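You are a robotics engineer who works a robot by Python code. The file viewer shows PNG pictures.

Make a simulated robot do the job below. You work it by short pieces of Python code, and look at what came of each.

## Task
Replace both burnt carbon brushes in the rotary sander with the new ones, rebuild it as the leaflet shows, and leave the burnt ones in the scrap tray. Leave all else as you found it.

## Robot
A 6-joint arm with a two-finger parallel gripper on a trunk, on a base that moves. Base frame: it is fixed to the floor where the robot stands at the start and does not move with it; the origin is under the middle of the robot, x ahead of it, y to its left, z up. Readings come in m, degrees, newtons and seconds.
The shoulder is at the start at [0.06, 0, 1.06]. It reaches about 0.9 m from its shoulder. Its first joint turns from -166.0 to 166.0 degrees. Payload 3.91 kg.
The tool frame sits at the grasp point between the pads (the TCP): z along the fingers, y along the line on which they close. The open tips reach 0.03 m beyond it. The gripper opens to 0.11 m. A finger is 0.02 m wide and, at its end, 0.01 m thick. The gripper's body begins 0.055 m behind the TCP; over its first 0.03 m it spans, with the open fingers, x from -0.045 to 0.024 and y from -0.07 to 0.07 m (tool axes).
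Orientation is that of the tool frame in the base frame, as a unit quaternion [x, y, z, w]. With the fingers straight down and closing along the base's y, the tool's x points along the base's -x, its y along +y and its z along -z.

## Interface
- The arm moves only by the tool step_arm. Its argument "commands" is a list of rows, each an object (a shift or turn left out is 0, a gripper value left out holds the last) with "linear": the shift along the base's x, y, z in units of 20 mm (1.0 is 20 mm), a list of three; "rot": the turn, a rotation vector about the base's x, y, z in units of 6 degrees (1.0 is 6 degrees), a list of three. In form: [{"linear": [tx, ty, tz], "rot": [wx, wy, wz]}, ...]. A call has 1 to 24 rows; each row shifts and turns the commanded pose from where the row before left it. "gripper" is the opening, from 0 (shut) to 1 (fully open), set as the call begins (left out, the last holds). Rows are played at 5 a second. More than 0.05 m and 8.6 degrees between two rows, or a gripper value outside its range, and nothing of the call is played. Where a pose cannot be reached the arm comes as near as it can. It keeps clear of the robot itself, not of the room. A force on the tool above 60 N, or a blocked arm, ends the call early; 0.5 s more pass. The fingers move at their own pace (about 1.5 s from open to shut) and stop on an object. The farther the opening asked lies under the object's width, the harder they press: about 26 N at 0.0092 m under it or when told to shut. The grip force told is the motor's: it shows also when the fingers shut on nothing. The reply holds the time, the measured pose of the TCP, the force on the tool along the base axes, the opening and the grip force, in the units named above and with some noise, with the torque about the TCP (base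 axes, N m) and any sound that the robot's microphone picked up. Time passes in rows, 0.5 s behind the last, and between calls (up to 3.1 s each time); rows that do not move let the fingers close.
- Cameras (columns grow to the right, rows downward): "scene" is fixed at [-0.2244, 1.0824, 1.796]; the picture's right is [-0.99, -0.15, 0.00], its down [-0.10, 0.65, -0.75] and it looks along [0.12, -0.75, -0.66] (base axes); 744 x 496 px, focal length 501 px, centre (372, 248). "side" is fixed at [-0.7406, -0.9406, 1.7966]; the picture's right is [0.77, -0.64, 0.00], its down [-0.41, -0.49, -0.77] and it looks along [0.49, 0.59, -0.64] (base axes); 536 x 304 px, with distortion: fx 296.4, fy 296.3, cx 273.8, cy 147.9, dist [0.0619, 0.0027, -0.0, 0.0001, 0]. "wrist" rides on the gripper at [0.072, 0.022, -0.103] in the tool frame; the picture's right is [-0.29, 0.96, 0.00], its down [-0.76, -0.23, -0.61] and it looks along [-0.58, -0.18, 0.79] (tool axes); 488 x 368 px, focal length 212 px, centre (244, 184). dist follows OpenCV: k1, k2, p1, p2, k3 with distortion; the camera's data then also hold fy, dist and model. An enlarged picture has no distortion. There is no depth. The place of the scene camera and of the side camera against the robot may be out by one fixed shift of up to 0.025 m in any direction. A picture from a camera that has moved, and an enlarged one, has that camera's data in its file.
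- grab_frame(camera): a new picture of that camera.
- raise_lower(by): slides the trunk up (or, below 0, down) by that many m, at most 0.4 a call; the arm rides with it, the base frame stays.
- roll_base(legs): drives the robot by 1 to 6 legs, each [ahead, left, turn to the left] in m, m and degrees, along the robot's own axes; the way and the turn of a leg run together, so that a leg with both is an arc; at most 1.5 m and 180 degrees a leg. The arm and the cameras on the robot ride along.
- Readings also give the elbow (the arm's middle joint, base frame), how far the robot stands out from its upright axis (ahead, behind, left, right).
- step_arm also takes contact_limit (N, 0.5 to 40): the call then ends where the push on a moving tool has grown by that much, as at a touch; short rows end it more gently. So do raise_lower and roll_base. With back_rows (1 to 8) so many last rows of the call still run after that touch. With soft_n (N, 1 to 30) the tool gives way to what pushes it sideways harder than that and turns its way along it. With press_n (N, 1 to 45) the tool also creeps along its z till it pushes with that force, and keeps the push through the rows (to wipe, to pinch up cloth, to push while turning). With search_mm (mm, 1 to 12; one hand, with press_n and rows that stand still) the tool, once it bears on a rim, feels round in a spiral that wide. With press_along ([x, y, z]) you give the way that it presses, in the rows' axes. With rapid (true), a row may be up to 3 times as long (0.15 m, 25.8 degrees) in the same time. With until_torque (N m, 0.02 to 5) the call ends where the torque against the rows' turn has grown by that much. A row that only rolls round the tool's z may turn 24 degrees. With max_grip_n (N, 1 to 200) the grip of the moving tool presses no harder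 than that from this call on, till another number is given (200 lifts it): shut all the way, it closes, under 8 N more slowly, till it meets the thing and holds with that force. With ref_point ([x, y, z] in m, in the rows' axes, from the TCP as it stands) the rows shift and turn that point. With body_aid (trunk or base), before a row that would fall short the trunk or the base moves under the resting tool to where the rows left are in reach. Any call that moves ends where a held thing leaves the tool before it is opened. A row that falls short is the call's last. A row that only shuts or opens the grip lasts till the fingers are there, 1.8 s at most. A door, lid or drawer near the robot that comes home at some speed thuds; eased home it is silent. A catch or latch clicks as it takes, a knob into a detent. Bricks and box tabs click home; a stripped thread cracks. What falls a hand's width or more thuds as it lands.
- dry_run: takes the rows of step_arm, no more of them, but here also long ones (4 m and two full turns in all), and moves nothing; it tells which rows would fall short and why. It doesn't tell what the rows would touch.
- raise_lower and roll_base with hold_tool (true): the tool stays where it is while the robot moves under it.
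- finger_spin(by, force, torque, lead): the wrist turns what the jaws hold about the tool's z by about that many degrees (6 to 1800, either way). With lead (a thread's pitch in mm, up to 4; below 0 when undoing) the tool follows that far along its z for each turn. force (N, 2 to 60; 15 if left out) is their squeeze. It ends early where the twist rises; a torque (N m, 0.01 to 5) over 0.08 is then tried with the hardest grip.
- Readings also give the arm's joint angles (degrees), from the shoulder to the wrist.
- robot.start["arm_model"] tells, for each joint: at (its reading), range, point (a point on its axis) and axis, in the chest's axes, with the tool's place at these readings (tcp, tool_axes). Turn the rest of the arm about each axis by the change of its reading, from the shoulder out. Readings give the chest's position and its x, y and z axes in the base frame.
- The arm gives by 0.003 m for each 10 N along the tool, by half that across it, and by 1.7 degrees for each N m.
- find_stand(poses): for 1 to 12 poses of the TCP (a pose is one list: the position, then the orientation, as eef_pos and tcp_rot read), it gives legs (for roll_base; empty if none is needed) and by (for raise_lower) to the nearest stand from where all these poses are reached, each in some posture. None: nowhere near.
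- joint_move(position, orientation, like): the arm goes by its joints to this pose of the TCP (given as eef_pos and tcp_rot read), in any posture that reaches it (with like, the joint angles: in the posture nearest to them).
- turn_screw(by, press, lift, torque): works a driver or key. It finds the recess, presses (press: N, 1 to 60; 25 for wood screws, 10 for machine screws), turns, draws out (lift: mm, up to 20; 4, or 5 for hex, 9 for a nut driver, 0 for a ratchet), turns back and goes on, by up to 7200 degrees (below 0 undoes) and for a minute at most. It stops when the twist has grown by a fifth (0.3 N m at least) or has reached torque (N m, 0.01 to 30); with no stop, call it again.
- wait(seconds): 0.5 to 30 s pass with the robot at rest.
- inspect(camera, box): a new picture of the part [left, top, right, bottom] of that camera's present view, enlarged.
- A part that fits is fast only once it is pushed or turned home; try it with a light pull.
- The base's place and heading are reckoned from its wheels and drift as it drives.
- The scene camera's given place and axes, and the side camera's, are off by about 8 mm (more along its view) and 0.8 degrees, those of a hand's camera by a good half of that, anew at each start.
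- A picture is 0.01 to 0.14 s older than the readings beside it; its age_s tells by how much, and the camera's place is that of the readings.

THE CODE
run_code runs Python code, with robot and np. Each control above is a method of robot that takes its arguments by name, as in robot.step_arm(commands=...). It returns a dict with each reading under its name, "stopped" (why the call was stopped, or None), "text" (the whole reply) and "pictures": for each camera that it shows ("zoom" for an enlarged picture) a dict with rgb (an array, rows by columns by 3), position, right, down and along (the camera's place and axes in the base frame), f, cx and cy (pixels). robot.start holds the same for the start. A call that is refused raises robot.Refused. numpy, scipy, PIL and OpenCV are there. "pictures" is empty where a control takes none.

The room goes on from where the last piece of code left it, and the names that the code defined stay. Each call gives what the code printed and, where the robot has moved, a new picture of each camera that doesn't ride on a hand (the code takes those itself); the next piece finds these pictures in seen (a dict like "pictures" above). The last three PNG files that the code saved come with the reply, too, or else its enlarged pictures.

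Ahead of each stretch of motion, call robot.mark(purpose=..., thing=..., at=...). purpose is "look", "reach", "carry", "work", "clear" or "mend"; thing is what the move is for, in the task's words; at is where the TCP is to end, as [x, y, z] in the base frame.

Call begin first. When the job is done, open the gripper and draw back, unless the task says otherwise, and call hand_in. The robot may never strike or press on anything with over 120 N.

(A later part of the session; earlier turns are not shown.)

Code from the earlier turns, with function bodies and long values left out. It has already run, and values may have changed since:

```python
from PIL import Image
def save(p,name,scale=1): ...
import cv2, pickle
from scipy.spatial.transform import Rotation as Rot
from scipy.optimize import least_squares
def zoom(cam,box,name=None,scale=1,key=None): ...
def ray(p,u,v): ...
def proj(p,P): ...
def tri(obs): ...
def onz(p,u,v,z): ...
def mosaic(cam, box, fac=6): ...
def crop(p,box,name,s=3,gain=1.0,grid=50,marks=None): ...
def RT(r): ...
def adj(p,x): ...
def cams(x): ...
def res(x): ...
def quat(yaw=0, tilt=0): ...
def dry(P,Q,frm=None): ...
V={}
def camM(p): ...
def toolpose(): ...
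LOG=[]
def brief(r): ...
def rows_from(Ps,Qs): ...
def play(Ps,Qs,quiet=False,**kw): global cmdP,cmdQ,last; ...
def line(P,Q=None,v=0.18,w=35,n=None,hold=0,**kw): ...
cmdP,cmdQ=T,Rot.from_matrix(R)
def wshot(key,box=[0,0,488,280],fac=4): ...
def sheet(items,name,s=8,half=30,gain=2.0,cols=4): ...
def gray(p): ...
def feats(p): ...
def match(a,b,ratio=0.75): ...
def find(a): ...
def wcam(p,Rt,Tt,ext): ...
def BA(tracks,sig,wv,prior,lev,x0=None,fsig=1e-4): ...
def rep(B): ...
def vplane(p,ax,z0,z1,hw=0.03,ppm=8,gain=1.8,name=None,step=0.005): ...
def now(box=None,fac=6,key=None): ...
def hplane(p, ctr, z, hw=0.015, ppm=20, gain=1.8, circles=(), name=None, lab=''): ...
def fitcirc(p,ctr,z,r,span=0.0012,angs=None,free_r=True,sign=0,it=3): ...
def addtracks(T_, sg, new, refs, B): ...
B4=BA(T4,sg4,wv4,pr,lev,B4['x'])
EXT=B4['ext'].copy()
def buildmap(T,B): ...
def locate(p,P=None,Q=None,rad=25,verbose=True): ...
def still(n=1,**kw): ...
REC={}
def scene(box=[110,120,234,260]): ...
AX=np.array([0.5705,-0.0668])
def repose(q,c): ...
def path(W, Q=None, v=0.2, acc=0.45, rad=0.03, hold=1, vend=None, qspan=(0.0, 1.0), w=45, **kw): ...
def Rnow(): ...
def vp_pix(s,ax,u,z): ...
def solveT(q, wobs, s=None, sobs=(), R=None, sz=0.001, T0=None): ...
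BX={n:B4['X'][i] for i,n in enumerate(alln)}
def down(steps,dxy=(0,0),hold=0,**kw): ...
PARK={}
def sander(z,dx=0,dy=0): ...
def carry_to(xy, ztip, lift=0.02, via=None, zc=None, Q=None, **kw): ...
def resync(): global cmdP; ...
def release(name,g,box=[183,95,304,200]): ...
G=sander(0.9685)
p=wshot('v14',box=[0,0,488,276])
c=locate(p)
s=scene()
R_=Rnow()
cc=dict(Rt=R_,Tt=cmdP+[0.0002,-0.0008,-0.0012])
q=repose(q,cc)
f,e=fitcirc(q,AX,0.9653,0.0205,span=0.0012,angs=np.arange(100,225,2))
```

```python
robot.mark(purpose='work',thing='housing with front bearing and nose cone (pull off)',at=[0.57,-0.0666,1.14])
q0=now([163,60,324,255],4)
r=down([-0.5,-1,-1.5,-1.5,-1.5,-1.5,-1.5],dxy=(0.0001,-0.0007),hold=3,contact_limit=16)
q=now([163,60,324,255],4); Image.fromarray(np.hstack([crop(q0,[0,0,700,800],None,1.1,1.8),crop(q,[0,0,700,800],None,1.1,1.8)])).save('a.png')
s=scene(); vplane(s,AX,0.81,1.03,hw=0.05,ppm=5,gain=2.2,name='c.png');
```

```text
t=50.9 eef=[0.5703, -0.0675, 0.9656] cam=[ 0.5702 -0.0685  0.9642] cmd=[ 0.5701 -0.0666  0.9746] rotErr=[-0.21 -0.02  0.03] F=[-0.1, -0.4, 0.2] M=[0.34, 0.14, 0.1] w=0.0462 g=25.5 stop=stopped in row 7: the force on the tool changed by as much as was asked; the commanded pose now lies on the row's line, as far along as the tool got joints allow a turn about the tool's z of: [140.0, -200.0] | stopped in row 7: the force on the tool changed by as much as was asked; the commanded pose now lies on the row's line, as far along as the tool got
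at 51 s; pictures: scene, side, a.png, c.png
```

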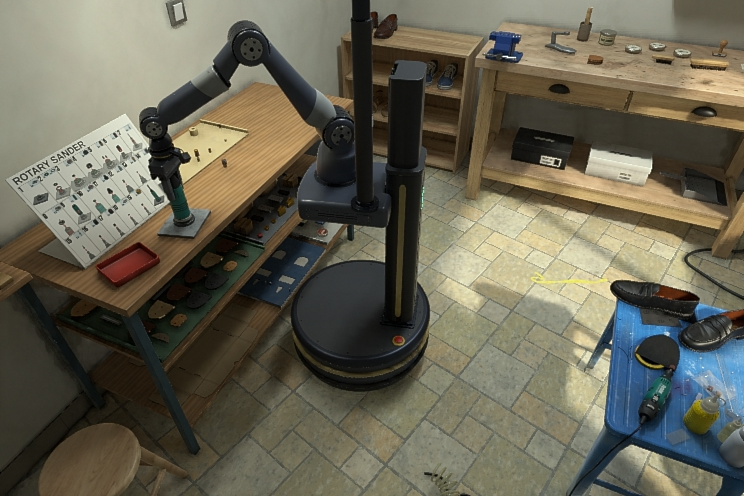

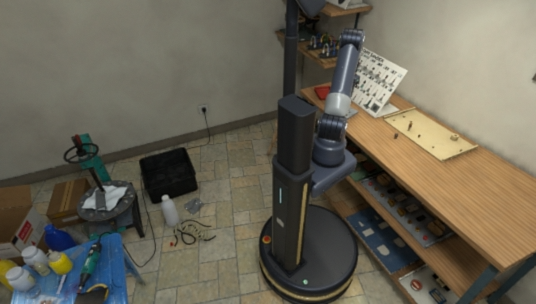

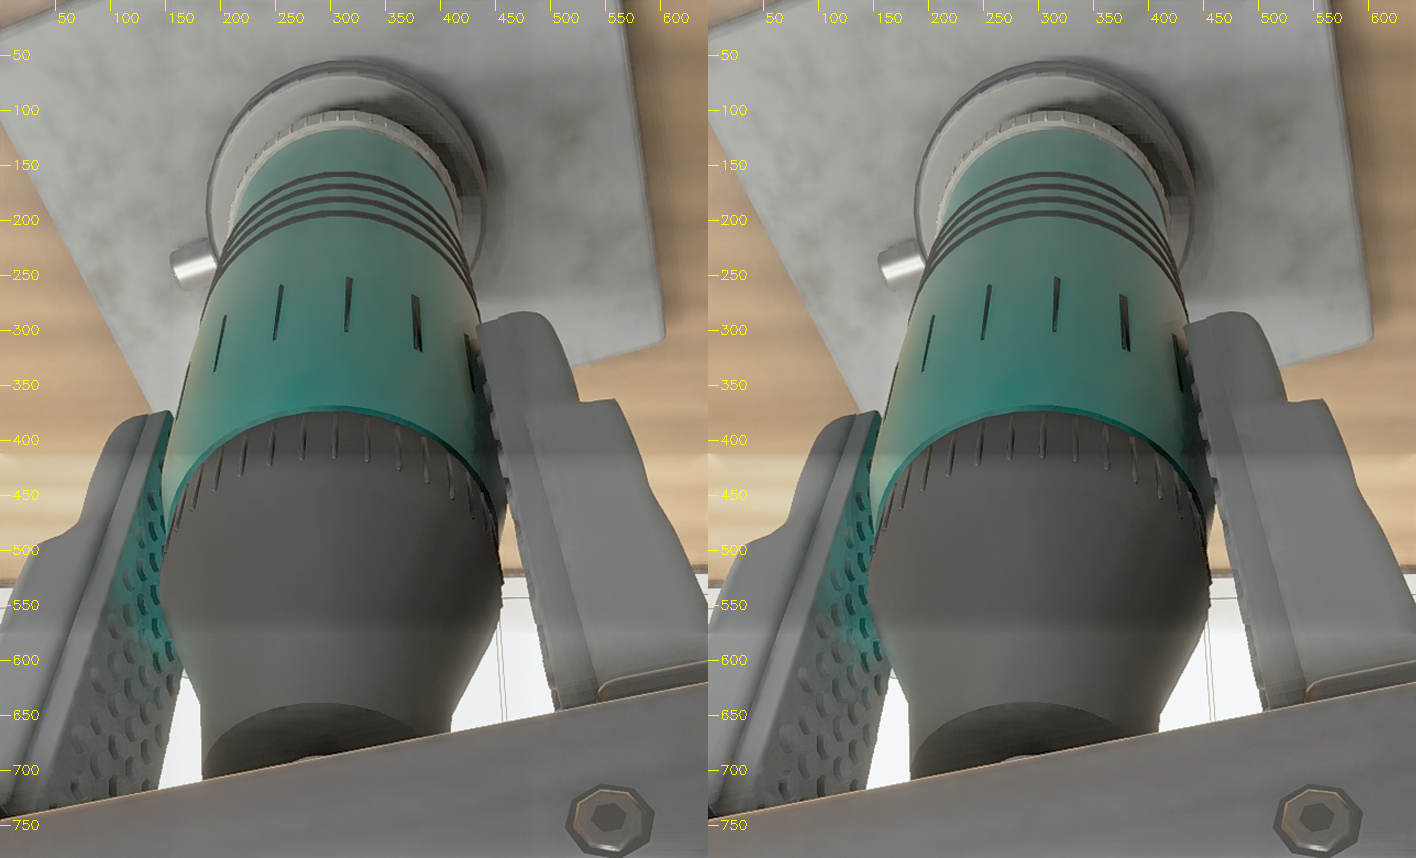

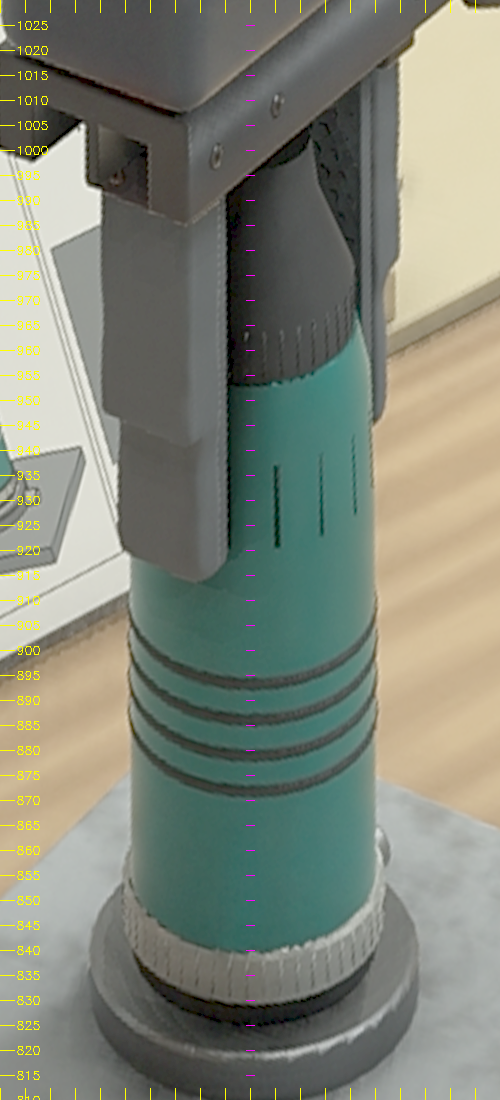

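```python
cmdP[2]=0.9656
r=down([-2,-2,-1.5,-1.5,-1,-1,-1,-1,-1],hold=3,contact_limit=28)
q=now([163,60,324,255],4); Image.fromarray(np.hstack([crop(q0,[0,0,700,800],None,1.1,1.8),crop(q,[0,0,700,800],None,1.1,1.8)])).save('a.png')
s=scene(); vplane(s,AX,0.81,1.03,hw=0.05,ppm=5,gain=2.2,name='c.png');
```

```text
t=53.5 eef=[0.5709, -0.0669, 0.9774] cam=[ 0.5696 -0.0671  0.9778] cmd=[ 0.5701 -0.0666  0.9776] rotErr=[-0.31  0.12  0.02] F=[0.0, -0.1, -22.0] M=[0.01, 0.03, 0.03] w=0.0462 g=25.7 stop=None mean force: [0.13, -0.2, -22.25] | joints allow a turn about the tool's z of: [140.0, -200.0]
at 54 s; pictures: scene, side, a.png, c.png
```

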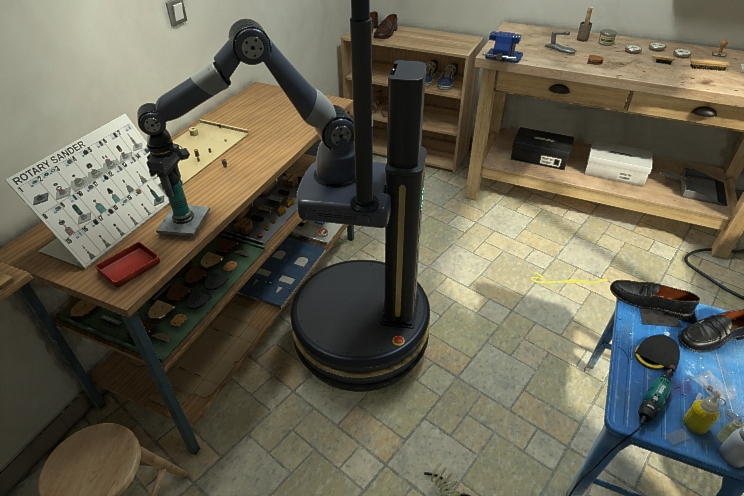

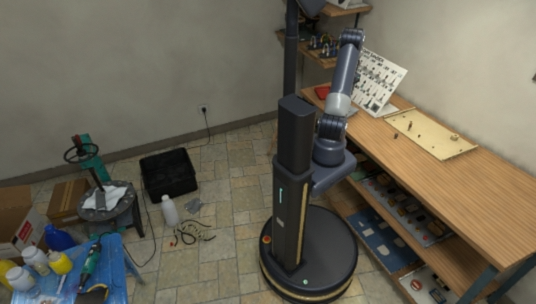

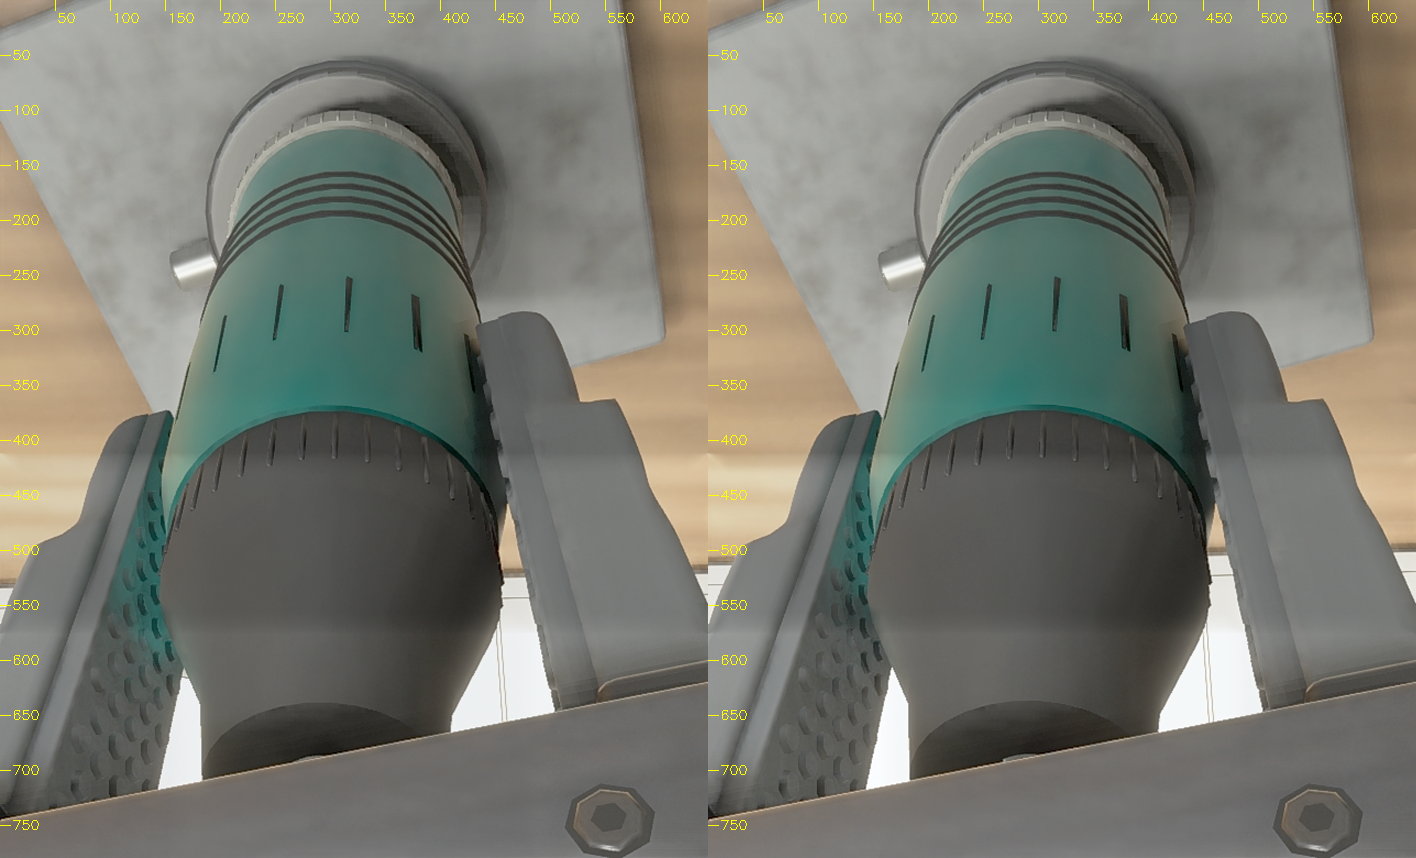

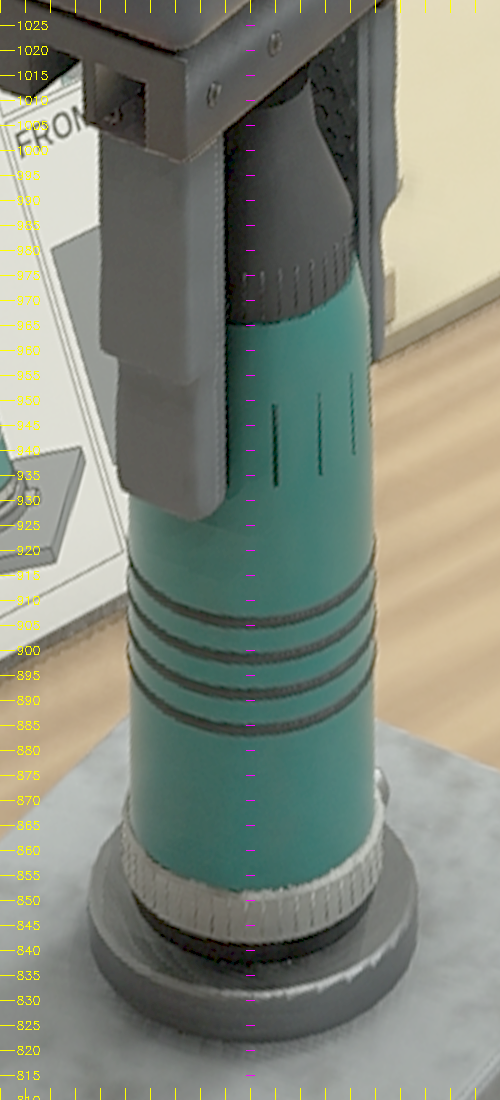

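```python
robot.mark(purpose='mend',thing='rotary sander on its stand (set back down)',at=[0.5701,-0.0666,0.9656])
r=down([2,3,3,1.5,1,0.8,0.7],hold=5)
q=now([163,60,324,255],4); Image.fromarray(np.hstack([crop(q0,[0,0,700,800],None,1.1,1.8),crop(q,[0,0,700,800],None,1.1,1.8)])).save('a.png')
s=scene(); vplane(s,AX,0.81,1.03,hw=0.05,ppm=5,gain=2.2,name='c.png');
```

```text
t=56.0 eef=[0.5715, -0.0675, 0.9663] cam=[ 0.5709 -0.0683  0.9657] cmd=[ 0.5701 -0.0666  0.9656] rotErr=[-0.24  0.07  0.03] F=[-0.3, -0.1, -22.3] M=[0.01, -0.01, 0.02] w=0.0462 g=25.9 stop=None mean force: [0.16, -0.05, -22.64] | joints allow a turn about the tool's z of: [140.0, -200.0]
at 56 s; pictures: scene, side, a.png, c.png
```

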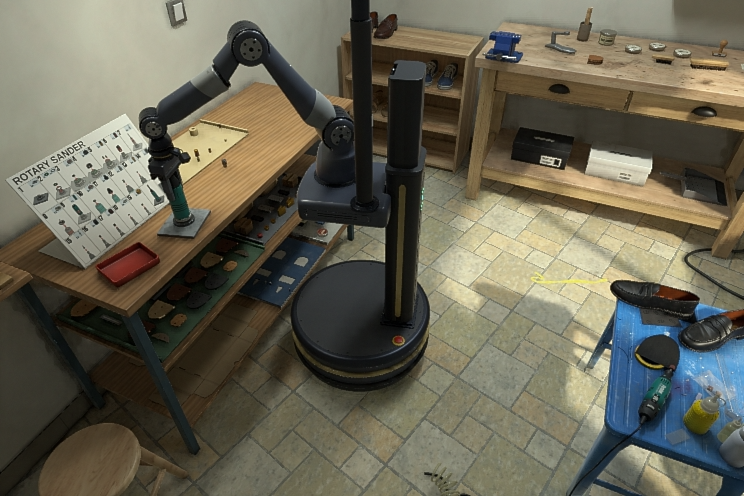

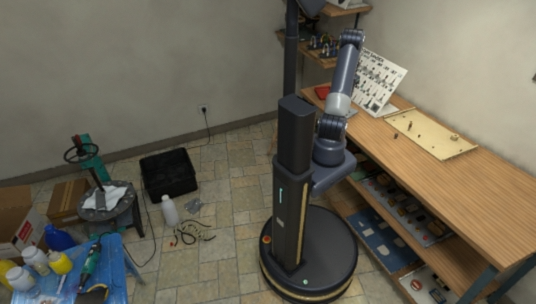

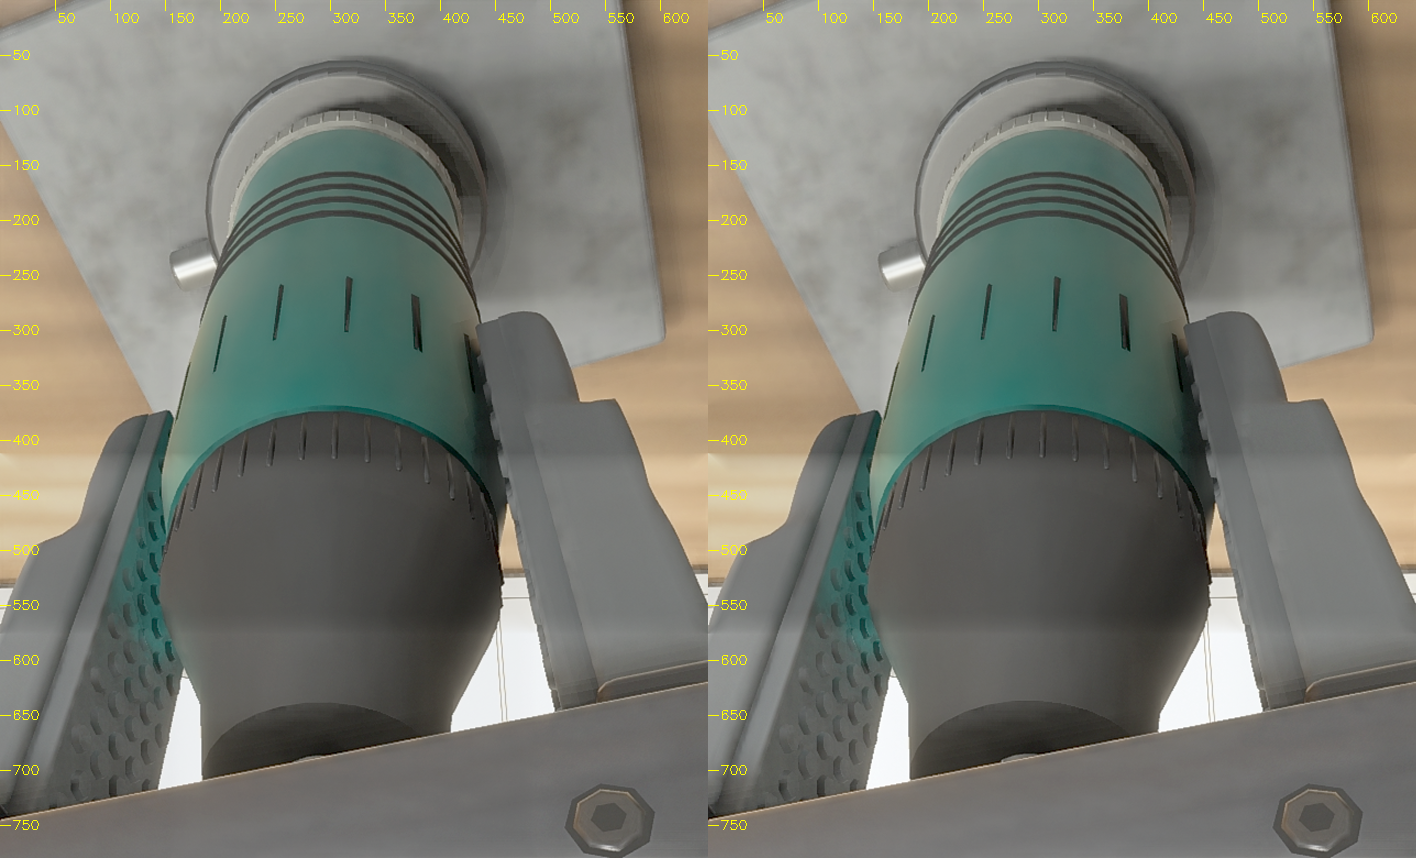

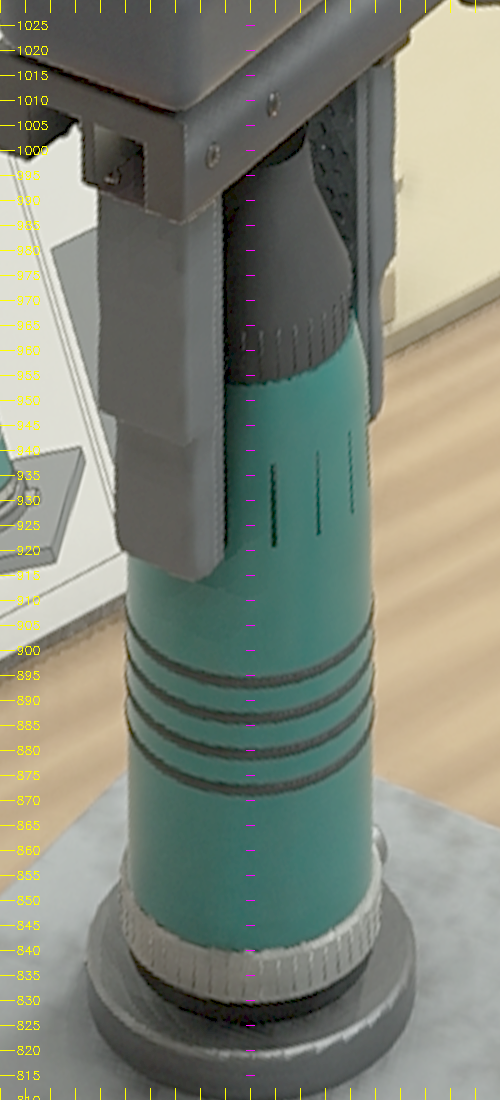

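```python
r=down([0.8,0.8,1,1.2,1.2,1.2,1.2],hold=3,contact_limit=18)
s=scene(); vplane(s,AX,0.81,1.03,hw=0.05,ppm=5,gain=2.2,name='c.png');
```

```text
t=58.0 eef=[0.5714, -0.0677, 0.9663] cam=[ 0.5708 -0.0685  0.9657] cmd=[ 0.5701 -0.0666  0.9582] rotErr=[-0.19  0.07  0.03] F=[-0.2, 1.0, -20.8] M=[0.02, 0.08, 0.01] w=0.0462 g=26.2 stop=stopped in row 8: the force on the tool changed by as much as was asked; the commanded pose now lies on the row's line, as far along as the tool got joints allow a turn about the tool's z of: [140.0, -200.0] | stopped in row 8: the force on the tool changed by as much as was asked; the commanded pose now lies on the row's line, as far along as the tool got
at 58 s; pictures: scene, side, c.png
```

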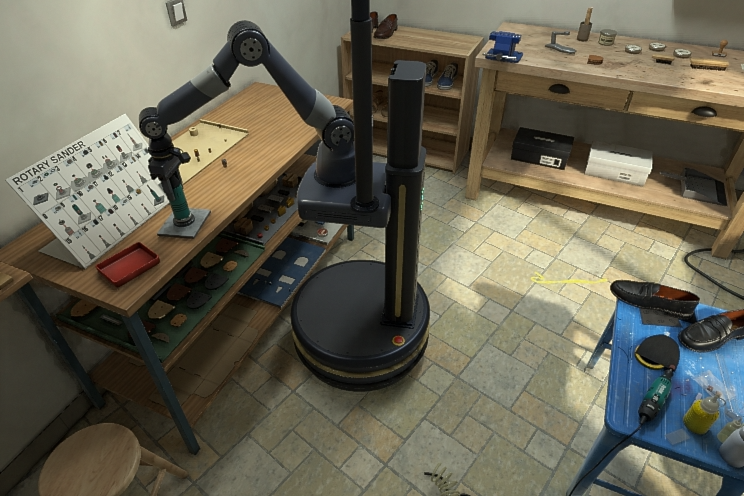

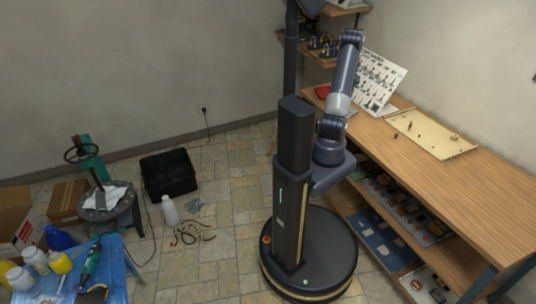

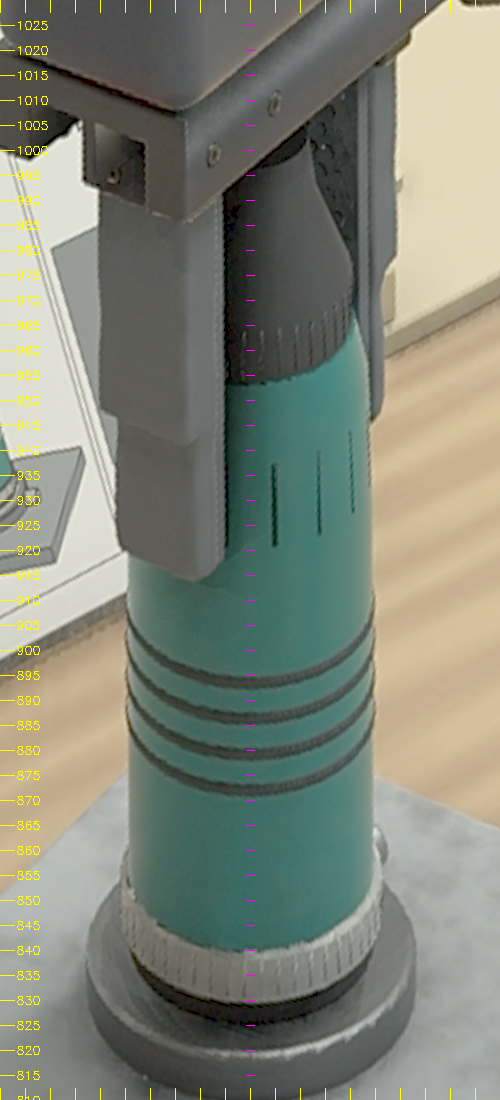

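```python
cmdP[2]=0.9656
r=down([2,2,2,1.5],hold=3)
```

```text
t=59.5 eef=[0.5714, -0.0677, 0.9663] cam=[ 0.5708 -0.0685  0.9657] cmd=[ 0.5701 -0.0666  0.9581] rotErr=[-0.2   0.01  0.03] F=[2.7, 0.2, 1.1] M=[0.02, 0.07, 0.09] w=0.0462 g=26.0 stop=None mean force: [2.23, -0.49, 0.73] | joints allow a turn about the tool's z of: [140.0, -200.0]
at 60 s; pictures: scene, side
```

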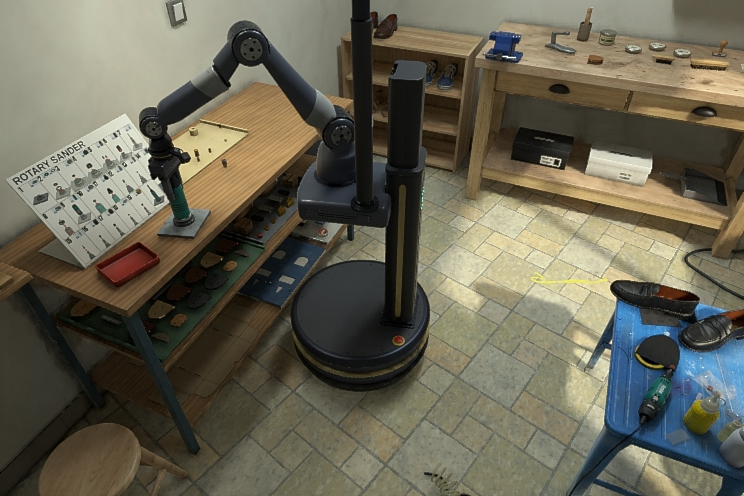

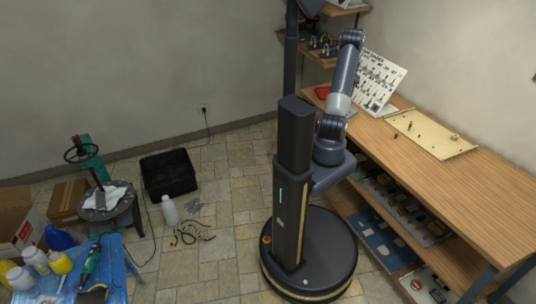

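```python
def twist(degs,dz=0,hold=0,**kw):
    a=np.cumsum(degs); Qs=[Rot.from_euler('z',x,degrees=True)*cmdQ for x in a]; Ps=[cmdP+[0,0,dz*x/a[-1]] for x in a]
    return play(Ps+[Ps[-1]]*hold,Qs+[Qs[-1]]*hold,**kw)
robot.mark(purpose='work',thing='housing (try a light twist)',at=[0.5701,-0.0666,0.9656])
q0=now([163,60,324,255],4)
r=twist([0.3,0.3,0.4,0.5,0.5,1,1,2],hold=2,until_torque=0.5); print(r['text'])
q=now([163,60,324,255],4); Image.fromarray(np.hstack([crop(q0,[0,0,700,800],None,1.1,1.8),crop(q,[0,0,700,800],None,1.1,1.8)])).save('a.png')
```

```text
t=62.4 eef=[0.5714, -0.0678, 0.9663] cam=[ 0.5702 -0.0686  0.966 ] cmd=[ 0.5701 -0.0666  0.9581] rotErr=[-0.2  -0.11 -0.2 ] F=[3.0, 1.3, 2.1] M=[-0.08, -0.07, -0.18] w=0.0462 g=25.7 stop=None mean force: [3.41, 1.06, 1.79] | joints allow a turn about the tool's z of: [140.0, -190.0]
time: 62.4
eef_pos: [0.5714, -0.0678, 0.9663]
tcp_rot: [-0.051, 0.999, -0.001, 0.0]
ft_force: [3.0, 1.3, 2.1]
mean force: [3.41, 1.06, 1.79]
ft_torque: [-0.08, -0.07, -0.18]
width: 0.0462
grasp_force: 25.7
joint angles: [-31.0, 43.0, 0.0, 73.2, 0.0, 63.8, 24.2]
elbow: [0.3224, -0.2125, 1.348]
joints allow a turn about the tool's z of: [140.0, -190.0]
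trunk travel left (down, up): [-0.5, 0.09]
robot x, y, heading: [0.0633, -0.3259, -1.0]
stands out: [0.557, 0.296, 0.324, 0.296]
chest position: [0.0647, -0.324, 1.0599]
chest axes: [[0.9999, -0.017, -0.001], [0.017, 0.9999, -0.0011], [0.001, 0.0011, 1.0]]
at 62 s; pictures: scene, side, a.png
```

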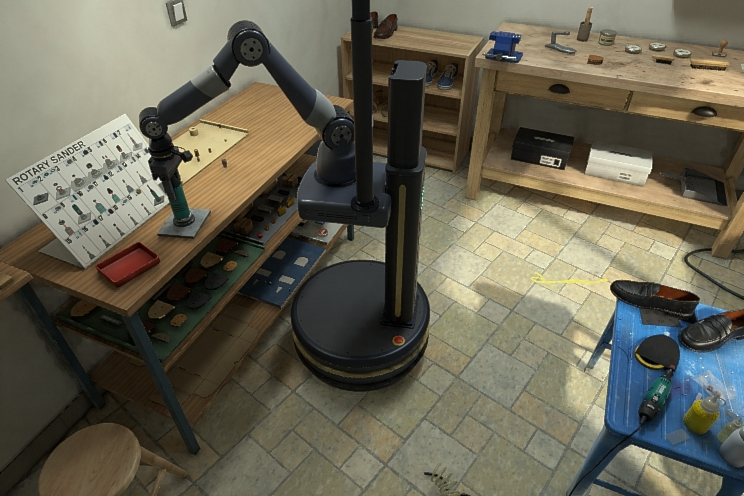

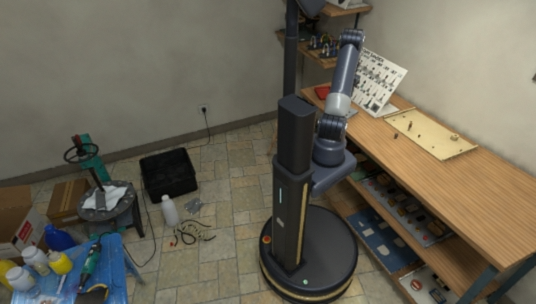

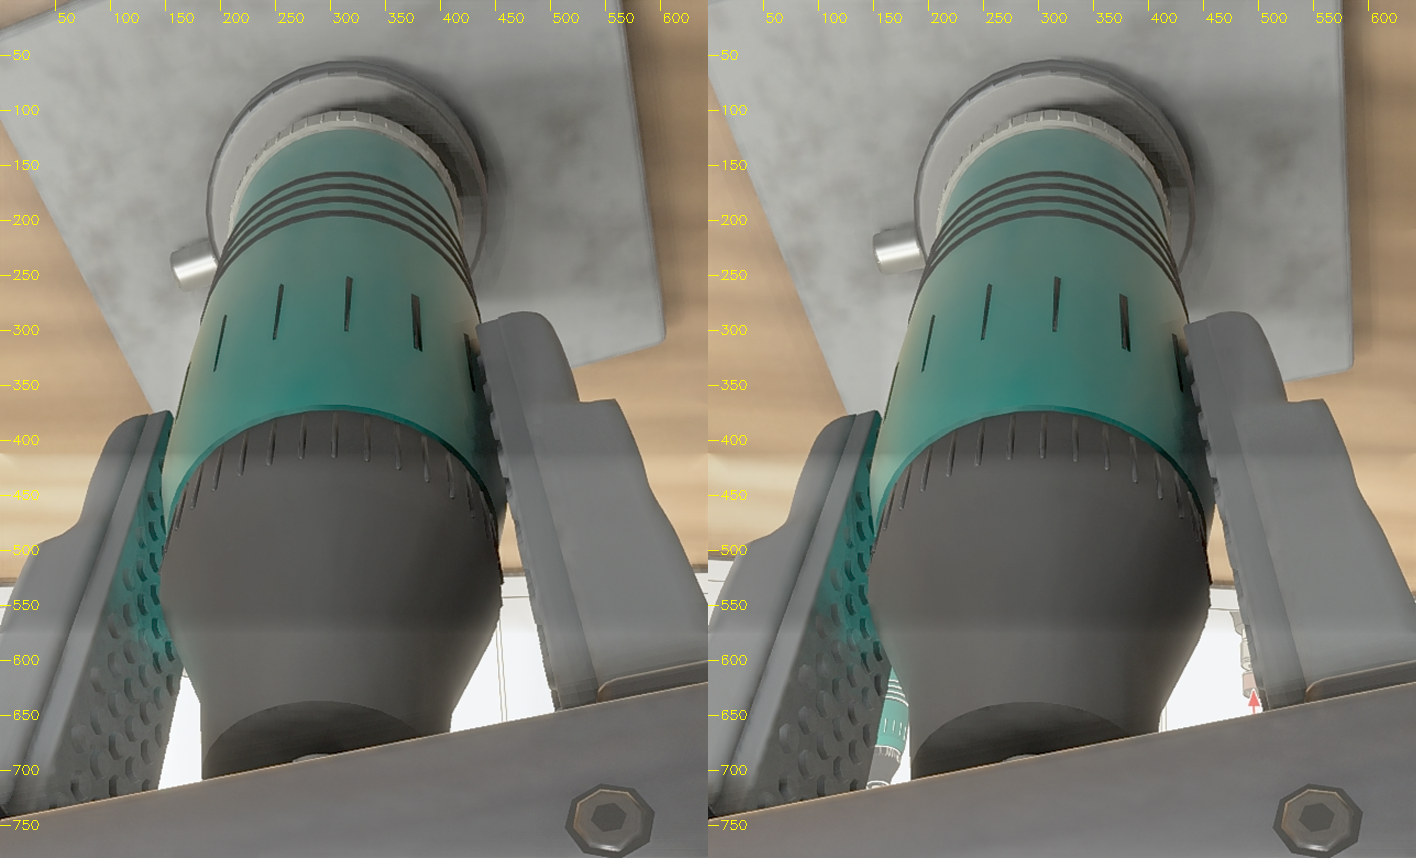

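```python
ZP=0.8295; PC=np.array([0.5700,-0.0674]); PRES=0.00025; PH=0.085
def gripmask(c,w,extra=0.0):
    m=np.ones(c['rgb'].shape[:2],np.uint8); Rt,Tt=c['Rt'],c['Tt']
    boxes=[([-.013,w/2-.001,-.06],[.013,w/2+.02,.0315]),([-.013,-w/2-.02,-.06],[.013,-w/2+.001,.0315]),([-.046,-.075,-.08],[.0255,.075,-.054])]
    if extra: boxes.append(([-extra,-extra,-0.05],[extra,extra,0.065]))
    for lo,hi in boxes:
        P=np.array([[a,b,d] for a in (lo[0],hi[0]) for b in (lo[1],hi[1]) for d in (lo[2],hi[2])])@Rt.T+Tt
        cv2.fillConvexPoly(m,cv2.convexHull(np.clip(proj(c,P),-1e4,1e4).astype(np.int32)),0)
    return m
def cylmask(m,c,cyls):
    a=np.radians(np.arange(0,360,10))
    for (x,y,r,z0,z1) in cyls:
        P=np.array([[x+r*np.cos(t),y+r*np.sin(t),z] for t in a for z in (z0,z1)])
        cv2.fillConvexPoly(m,cv2.convexHull(np.clip(proj(c,P),-1e4,1e4).astype(np.int32)),0)
    return m
ng=int(2*PH/PRES); gx=PC[0]+PH-(np.arange(ng)+0.5)*PRES; gy=PC[1]+PH-(np.arange(ng)+0.5)*PRES
GY,GX=np.meshgrid(gy,gx); GP=np.stack([GX,GY,np.full_like(GX,ZP)],-1)
pm=np.zeros((ng,ng),np.uint8)
cor=np.array([BX[n][:2] for n in 'ABCD']); cor=PC+(cor-PC)*0.955
cv2.fillConvexPoly(pm,np.stack([(PC[1]+PH-cor[:,1])/PRES,(PC[0]+PH-cor[:,0])/PRES],1).astype(np.int32),1)
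def ortho(c,w,top,extra=0.0,rtop=0.026):
    m=gripmask(c,w,extra); m=cylmask(m,c,[(*AX,0.036,ZP,0.844),(*AX,0.028,0.84,0.86),(*AX,rtop,0.86,top),(AX[0]+0.001,AX[1]-0.04,0.01,ZP,0.845)])
    m[c['rgb'].sum(2)==0]=0
    uv=(proj(c,GP)-0.5).astype(np.float32); g=np.log(c['rgb'].astype(np.float32).mean(2)+5)
    im=cv2.remap(g,uv[...,0],uv[...,1],cv2.INTER_CUBIC); mm=cv2.remap(m,uv[...,0],uv[...,1],cv2.INTER_NEAREST)*pm
    mm=cv2.erode(mm,np.ones((5,5),np.uint8)).astype(np.float32)
    bl=lambda s: cv2.GaussianBlur(im*mm,(0,0),s)/np.maximum(cv2.GaussianBlur(mm,(0,0),s),1e-3)
    return (bl(1.5)-bl(10))*mm,mm
refs=[]
for k,w,top in [('v3',.04,1.07),('v4',.028,1.07),('v5',.028,1.07),('v11',.028,1.04),('v12',.016,1.07),('v2',.066,1.07),('v1',.11,1.07)]:
    if k in B4['c']: c=dict(B4['c'][k]); c['Rt'],c['Tt']=B4['tp'][k]
    else: c=locate(V[k],*V[k]['cmd'],verbose=False)
    im,mm=ortho(c,w,top); refs.append((im,mm*(1.0 if k not in('v1','v2') else 0.4)))
TPL=sum(a*b for a,b in refs)/np.maximum(sum(b for a,b in refs),1e-6); TM=(sum(b for a,b in refs)>0).astype(np.float32)
def plate(p,w,top,P=None,R=None,extra=0.0,rtop=0.026,search=14,verbose=True,dyaw=0.004):
    P=(cmdP if P is None else P).copy(); R=Rnow() if R is None else R; x=np.zeros(6)
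    def cam(x):
        Rt=Rot.from_rotvec(x[3:]).as_matrix()@R; c=wcam(p,Rt,P+x[:3],EXT); c['Rt']=Rt; c['Tt']=P+x[:3]; return c
    for it in range(3):
        c=cam(x); im,mm=ortho(c,w,top,extra,rtop); h=24; X=[];U=[];Wt=[]; S_=search if it==0 else 4
        for i in range(h+S_,ng-h-S_,16):
            for j in range(h+S_,ng-h-S_,16):
                if TM[i-h:i+h,j-h:j+h].min()<1 or mm[i-h:i+h,j-h:j+h].min()<1: continue
                cc=cv2.matchTemplate(im[i-h-S_:i+h+S_,j-h-S_:j+h+S_].astype(np.float32),TPL[i-h:i+h,j-h:j+h].astype(np.float32),cv2.TM_CCOEFF_NORMED)
                a,b=np.unravel_index(cc.argmax(),cc.shape)
                if cc[a,b]<0.7 or a in(0,2*S_) or b in(0,2*S_): continue
                da=0.5*(cc[a-1,b]-cc[a+1,b])/(cc[a-1,b]-2*cc[a,b]+cc[a+1,b]); db=0.5*(cc[a,b-1]-cc[a,b+1])/(cc[a,b-1]-2*cc[a,b]+cc[a,b+1])
                X0=np.array([PC[0]+PH-i*PRES,PC[1]+PH-j*PRES,ZP]); X.append(X0); U.append(proj(c,X0-np.array([a-S_+da,b-S_+db,0])*PRES))
        X=np.array(X);U=np.array(U)
        if len(X)<8: print('plate: too few patches',len(X)); return c
        sc_=p['f']/850
        f=lambda x: np.r_[((proj(cam(x),X)-U)/(0.5*sc_)).ravel(),x[:3]/0.004,x[3:5]/0.001,x[5]/dyaw]
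        so=least_squares(f,x,loss='soft_l1',x_scale=1e-3); x=so.x
    c=cam(x); sd=np.sqrt(np.diag(np.linalg.inv(so.jac.T@so.jac)))
    if verbose: print('plate: T',np.round(c['Tt']*1000,2),'dev',np.round((c['Tt']-cmdP)*1000,2),'deg',np.round(np.degrees(x[3:]),2),'n',len(X),'rms',np.round(np.median(np.abs(so.fun))*0.5,2),'sd',np.round(sd[:3]*1000,2))
    return c
Image.fromarray(np.clip(TPL*1500+128,0,255).astype(np.uint8)).save('a.png')
for k,w,top in [('v7',.0142,1.11),('v13',.055,1.02),('v14',.06,1.02)]:
    c=plate(V[k],w,top,V[k]['cmd'][0],V[k]['cmd'][1].as_matrix())
p=wshot('v15',box=[122,0,366,184]); c=plate(p,0.046,1.02,P=np.r_[cmdP[:2],0.9645])
print('axis - TCP',(AX-c['Tt'][:2])*1000)
```

```text
plate: T [ 570.05  -66.42 1112.96] dev [ -0.05   0.18 154.86] deg [-0.03  0.01 -0.02] n 216 rms 0.12 sd [0.27 0.31 0.11]
plate: T [570.08 -67.18 997.38] dev [-0.02 -0.58 39.28] deg [-0.05  0.01  0.03] n 193 rms 0.2 sd [0.16 0.19 0.07]
plate: T [568.92 -65.61 963.04] dev [-1.18  0.99  4.94] deg [-0.08  0.    0.02] n 178 rms 0.2 sd [0.13 0.16 0.06]
plate: T [569.72 -67.18 963.17] dev [-0.38 -0.58  5.07] deg [ 0.03 -0.09 -0.04] n 179 rms 0.19 sd [0.24 0.13 0.06]
axis - TCP [0.7826 0.3826]
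at 62 s; pictures: a.png
```

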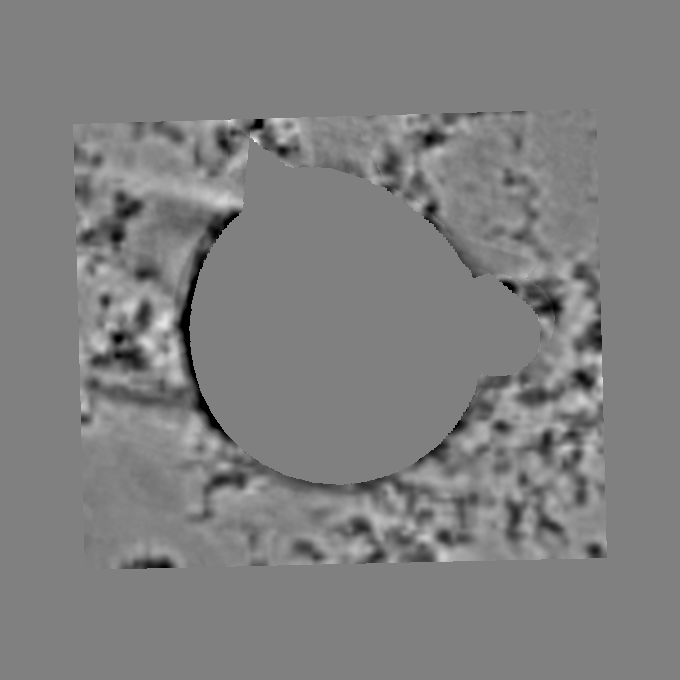

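```python
def twist(degs,dz=0,hold=0,off=0.0,dxy=(0,0),**kw):
    a=np.cumsum(degs); Qs=[Rot.from_euler('z',x,degrees=True)*cmdQ for x in a]
    o=cmdQ.apply([-off,0,0]); ctr=cmdP+o+[dxy[0],dxy[1],0]
    Ps=[ctr-Rot.from_euler('z',x,degrees=True).apply(o)+[0,0,dz*x/a[-1]] for x in a]
    return play(Ps+[Ps[-1]]*hold,Qs+[Qs[-1]]*hold,**kw)
def yaw(Q=None):
    Q=cmdQ if Q is None else Q; x=Q.apply([-1,0,0]); return np.degrees(np.arctan2(x[1],x[0]))
robot.mark(purpose='work',thing='housing (unscrew)',at=[0.5701,-0.0666,0.9656])
r=twist([2,3,4,4,4,4,4,3,2],hold=3,off=0.0007,dxy=(0.0004,0.00015),until_torque=0.35); print(yaw(),yaw(Rot.from_matrix(toolpose()[0])))
p=wshot('v16',box=[122,0,366,276]); c=plate(p,0.046,1.02,P=np.r_[cmdP[:2],0.9635]); save(p,'a.png')
s=scene(); vplane(s,AX,0.81,1.03,hw=0.05,ppm=5,gain=2.2,name='c.png');
```

```text
t=64.9 eef=[0.5715, -0.068, 0.9664] cam=[ 0.5711 -0.0688  0.966 ] cmd=[ 0.5706 -0.0668  0.9581] rotErr=[-0.09 -0.1   0.07] F=[-2.1, 0.1, 2.9] M=[-0.06, -0.07, -0.04] w=0.0462 g=26.3 stop=None mean force: [-2.46, 0.2, 2.56] | joints allow a turn about the tool's z of: [170.0, -160.0]
36.0 36.07256344596826
plate: T [569.89 -67.74 963.44] dev [-0.74 -0.95  5.34] deg [ 0.08 -0.02  0.05] n 169 rms 0.3 sd [0.13 0.2  0.07]
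at 65 s; pictures: scene, side, a.png, c.png
```

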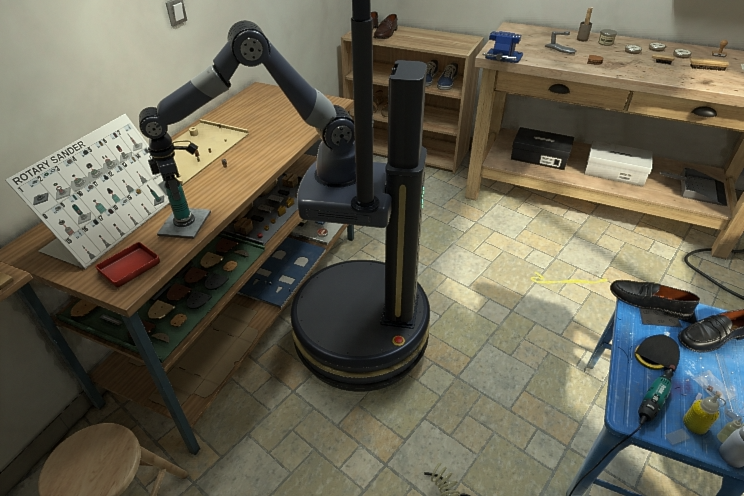

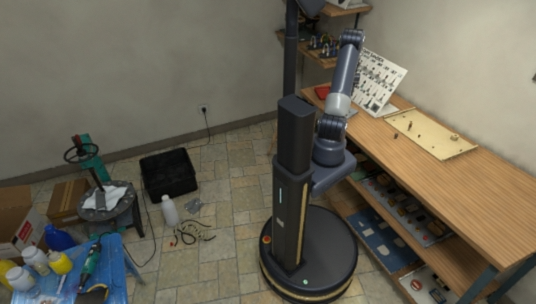

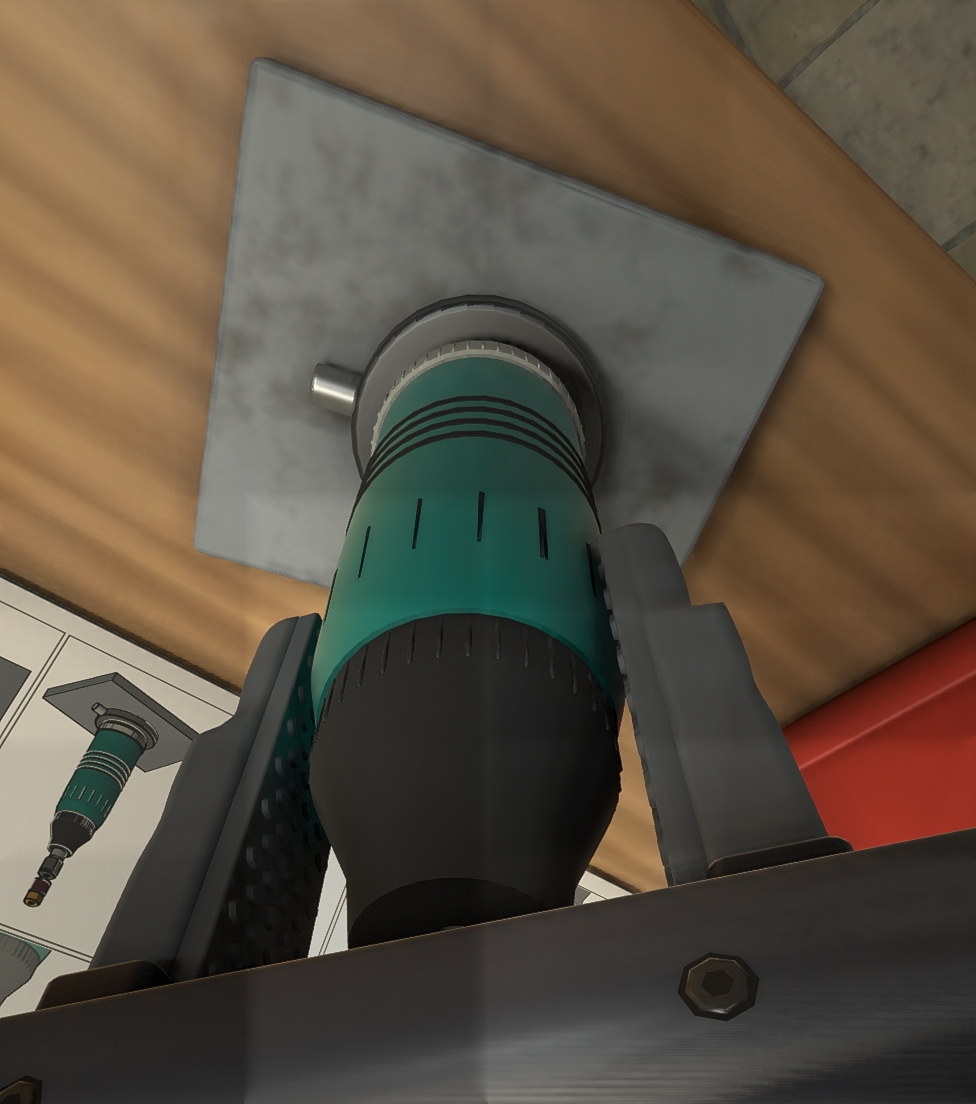

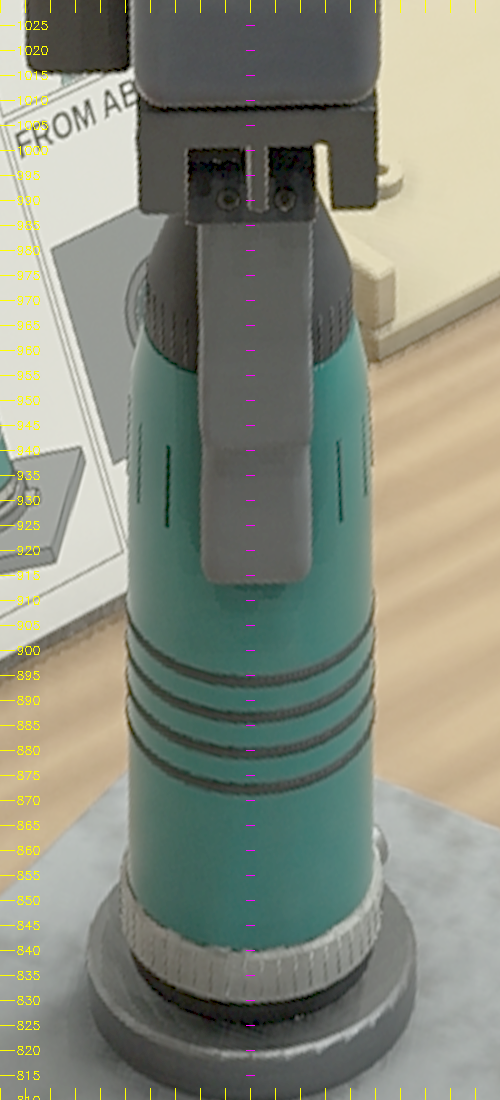

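```python
cmdP0=cmdP.copy()
def twist(degs,dz=0,hold=0,off=0.0,dxy=(0,0),dz0=0.0,**kw):
    a=np.cumsum(degs); Qs=[Rot.from_euler('z',x,degrees=True)*cmdQ for x in a]
    o=cmdQ.apply([-off,0,0]); ctr=cmdP+o+[dxy[0],dxy[1],0]
    Ps=[ctr-Rot.from_euler('z',x,degrees=True).apply(o)+[0,0,dz*x/a[-1]+dz0*min(1,(i+1)/2)] for i,x in enumerate(a)]
    return play(Ps+[Ps[-1]]*hold,Qs+[Qs[-1]]*hold,**kw)
r=twist([4]+[8]*10+[4,2],hold=3,off=0.0011,dxy=(-0.0003,0.0),dz0=0.002,dz=0.0007,until_torque=0.35); print(yaw(),yaw(Rot.from_matrix(toolpose()[0])))
p=wshot('v17',box=[122,0,366,276]); c=plate(p,0.046,1.02,P=np.r_[cmdP[:2],0.9645]); save(p,'a.png')
s=scene(); vplane(s,AX,0.81,1.03,hw=0.05,ppm=5,gain=2.2,name='c.png');
```

```text
t=68.2 eef=[0.5719, -0.0672, 0.9676] cam=[ 0.5719 -0.068   0.9658] cmd=[ 0.5719 -0.067   0.9608] rotErr=[ 0.11 -0.12  0.1 ] F=[-2.2, -2.8, -2.2] M=[-0.21, 0.37, -0.04] w=0.0462 g=25.4 stop=None mean force: [-2.79, -2.67, -2.83] | joints allow a turn about the tool's z of: [260.0, -70.0]
126.0 126.10395648552083
plate: T [570.34 -66.18 963.71] dev [-1.53  0.85  2.91] deg [-0.87 -0.04  0.22] n 159 rms 0.35 sd [0.17 0.23 0.07]
at 68 s; pictures: scene, side, a.png, c.png
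```

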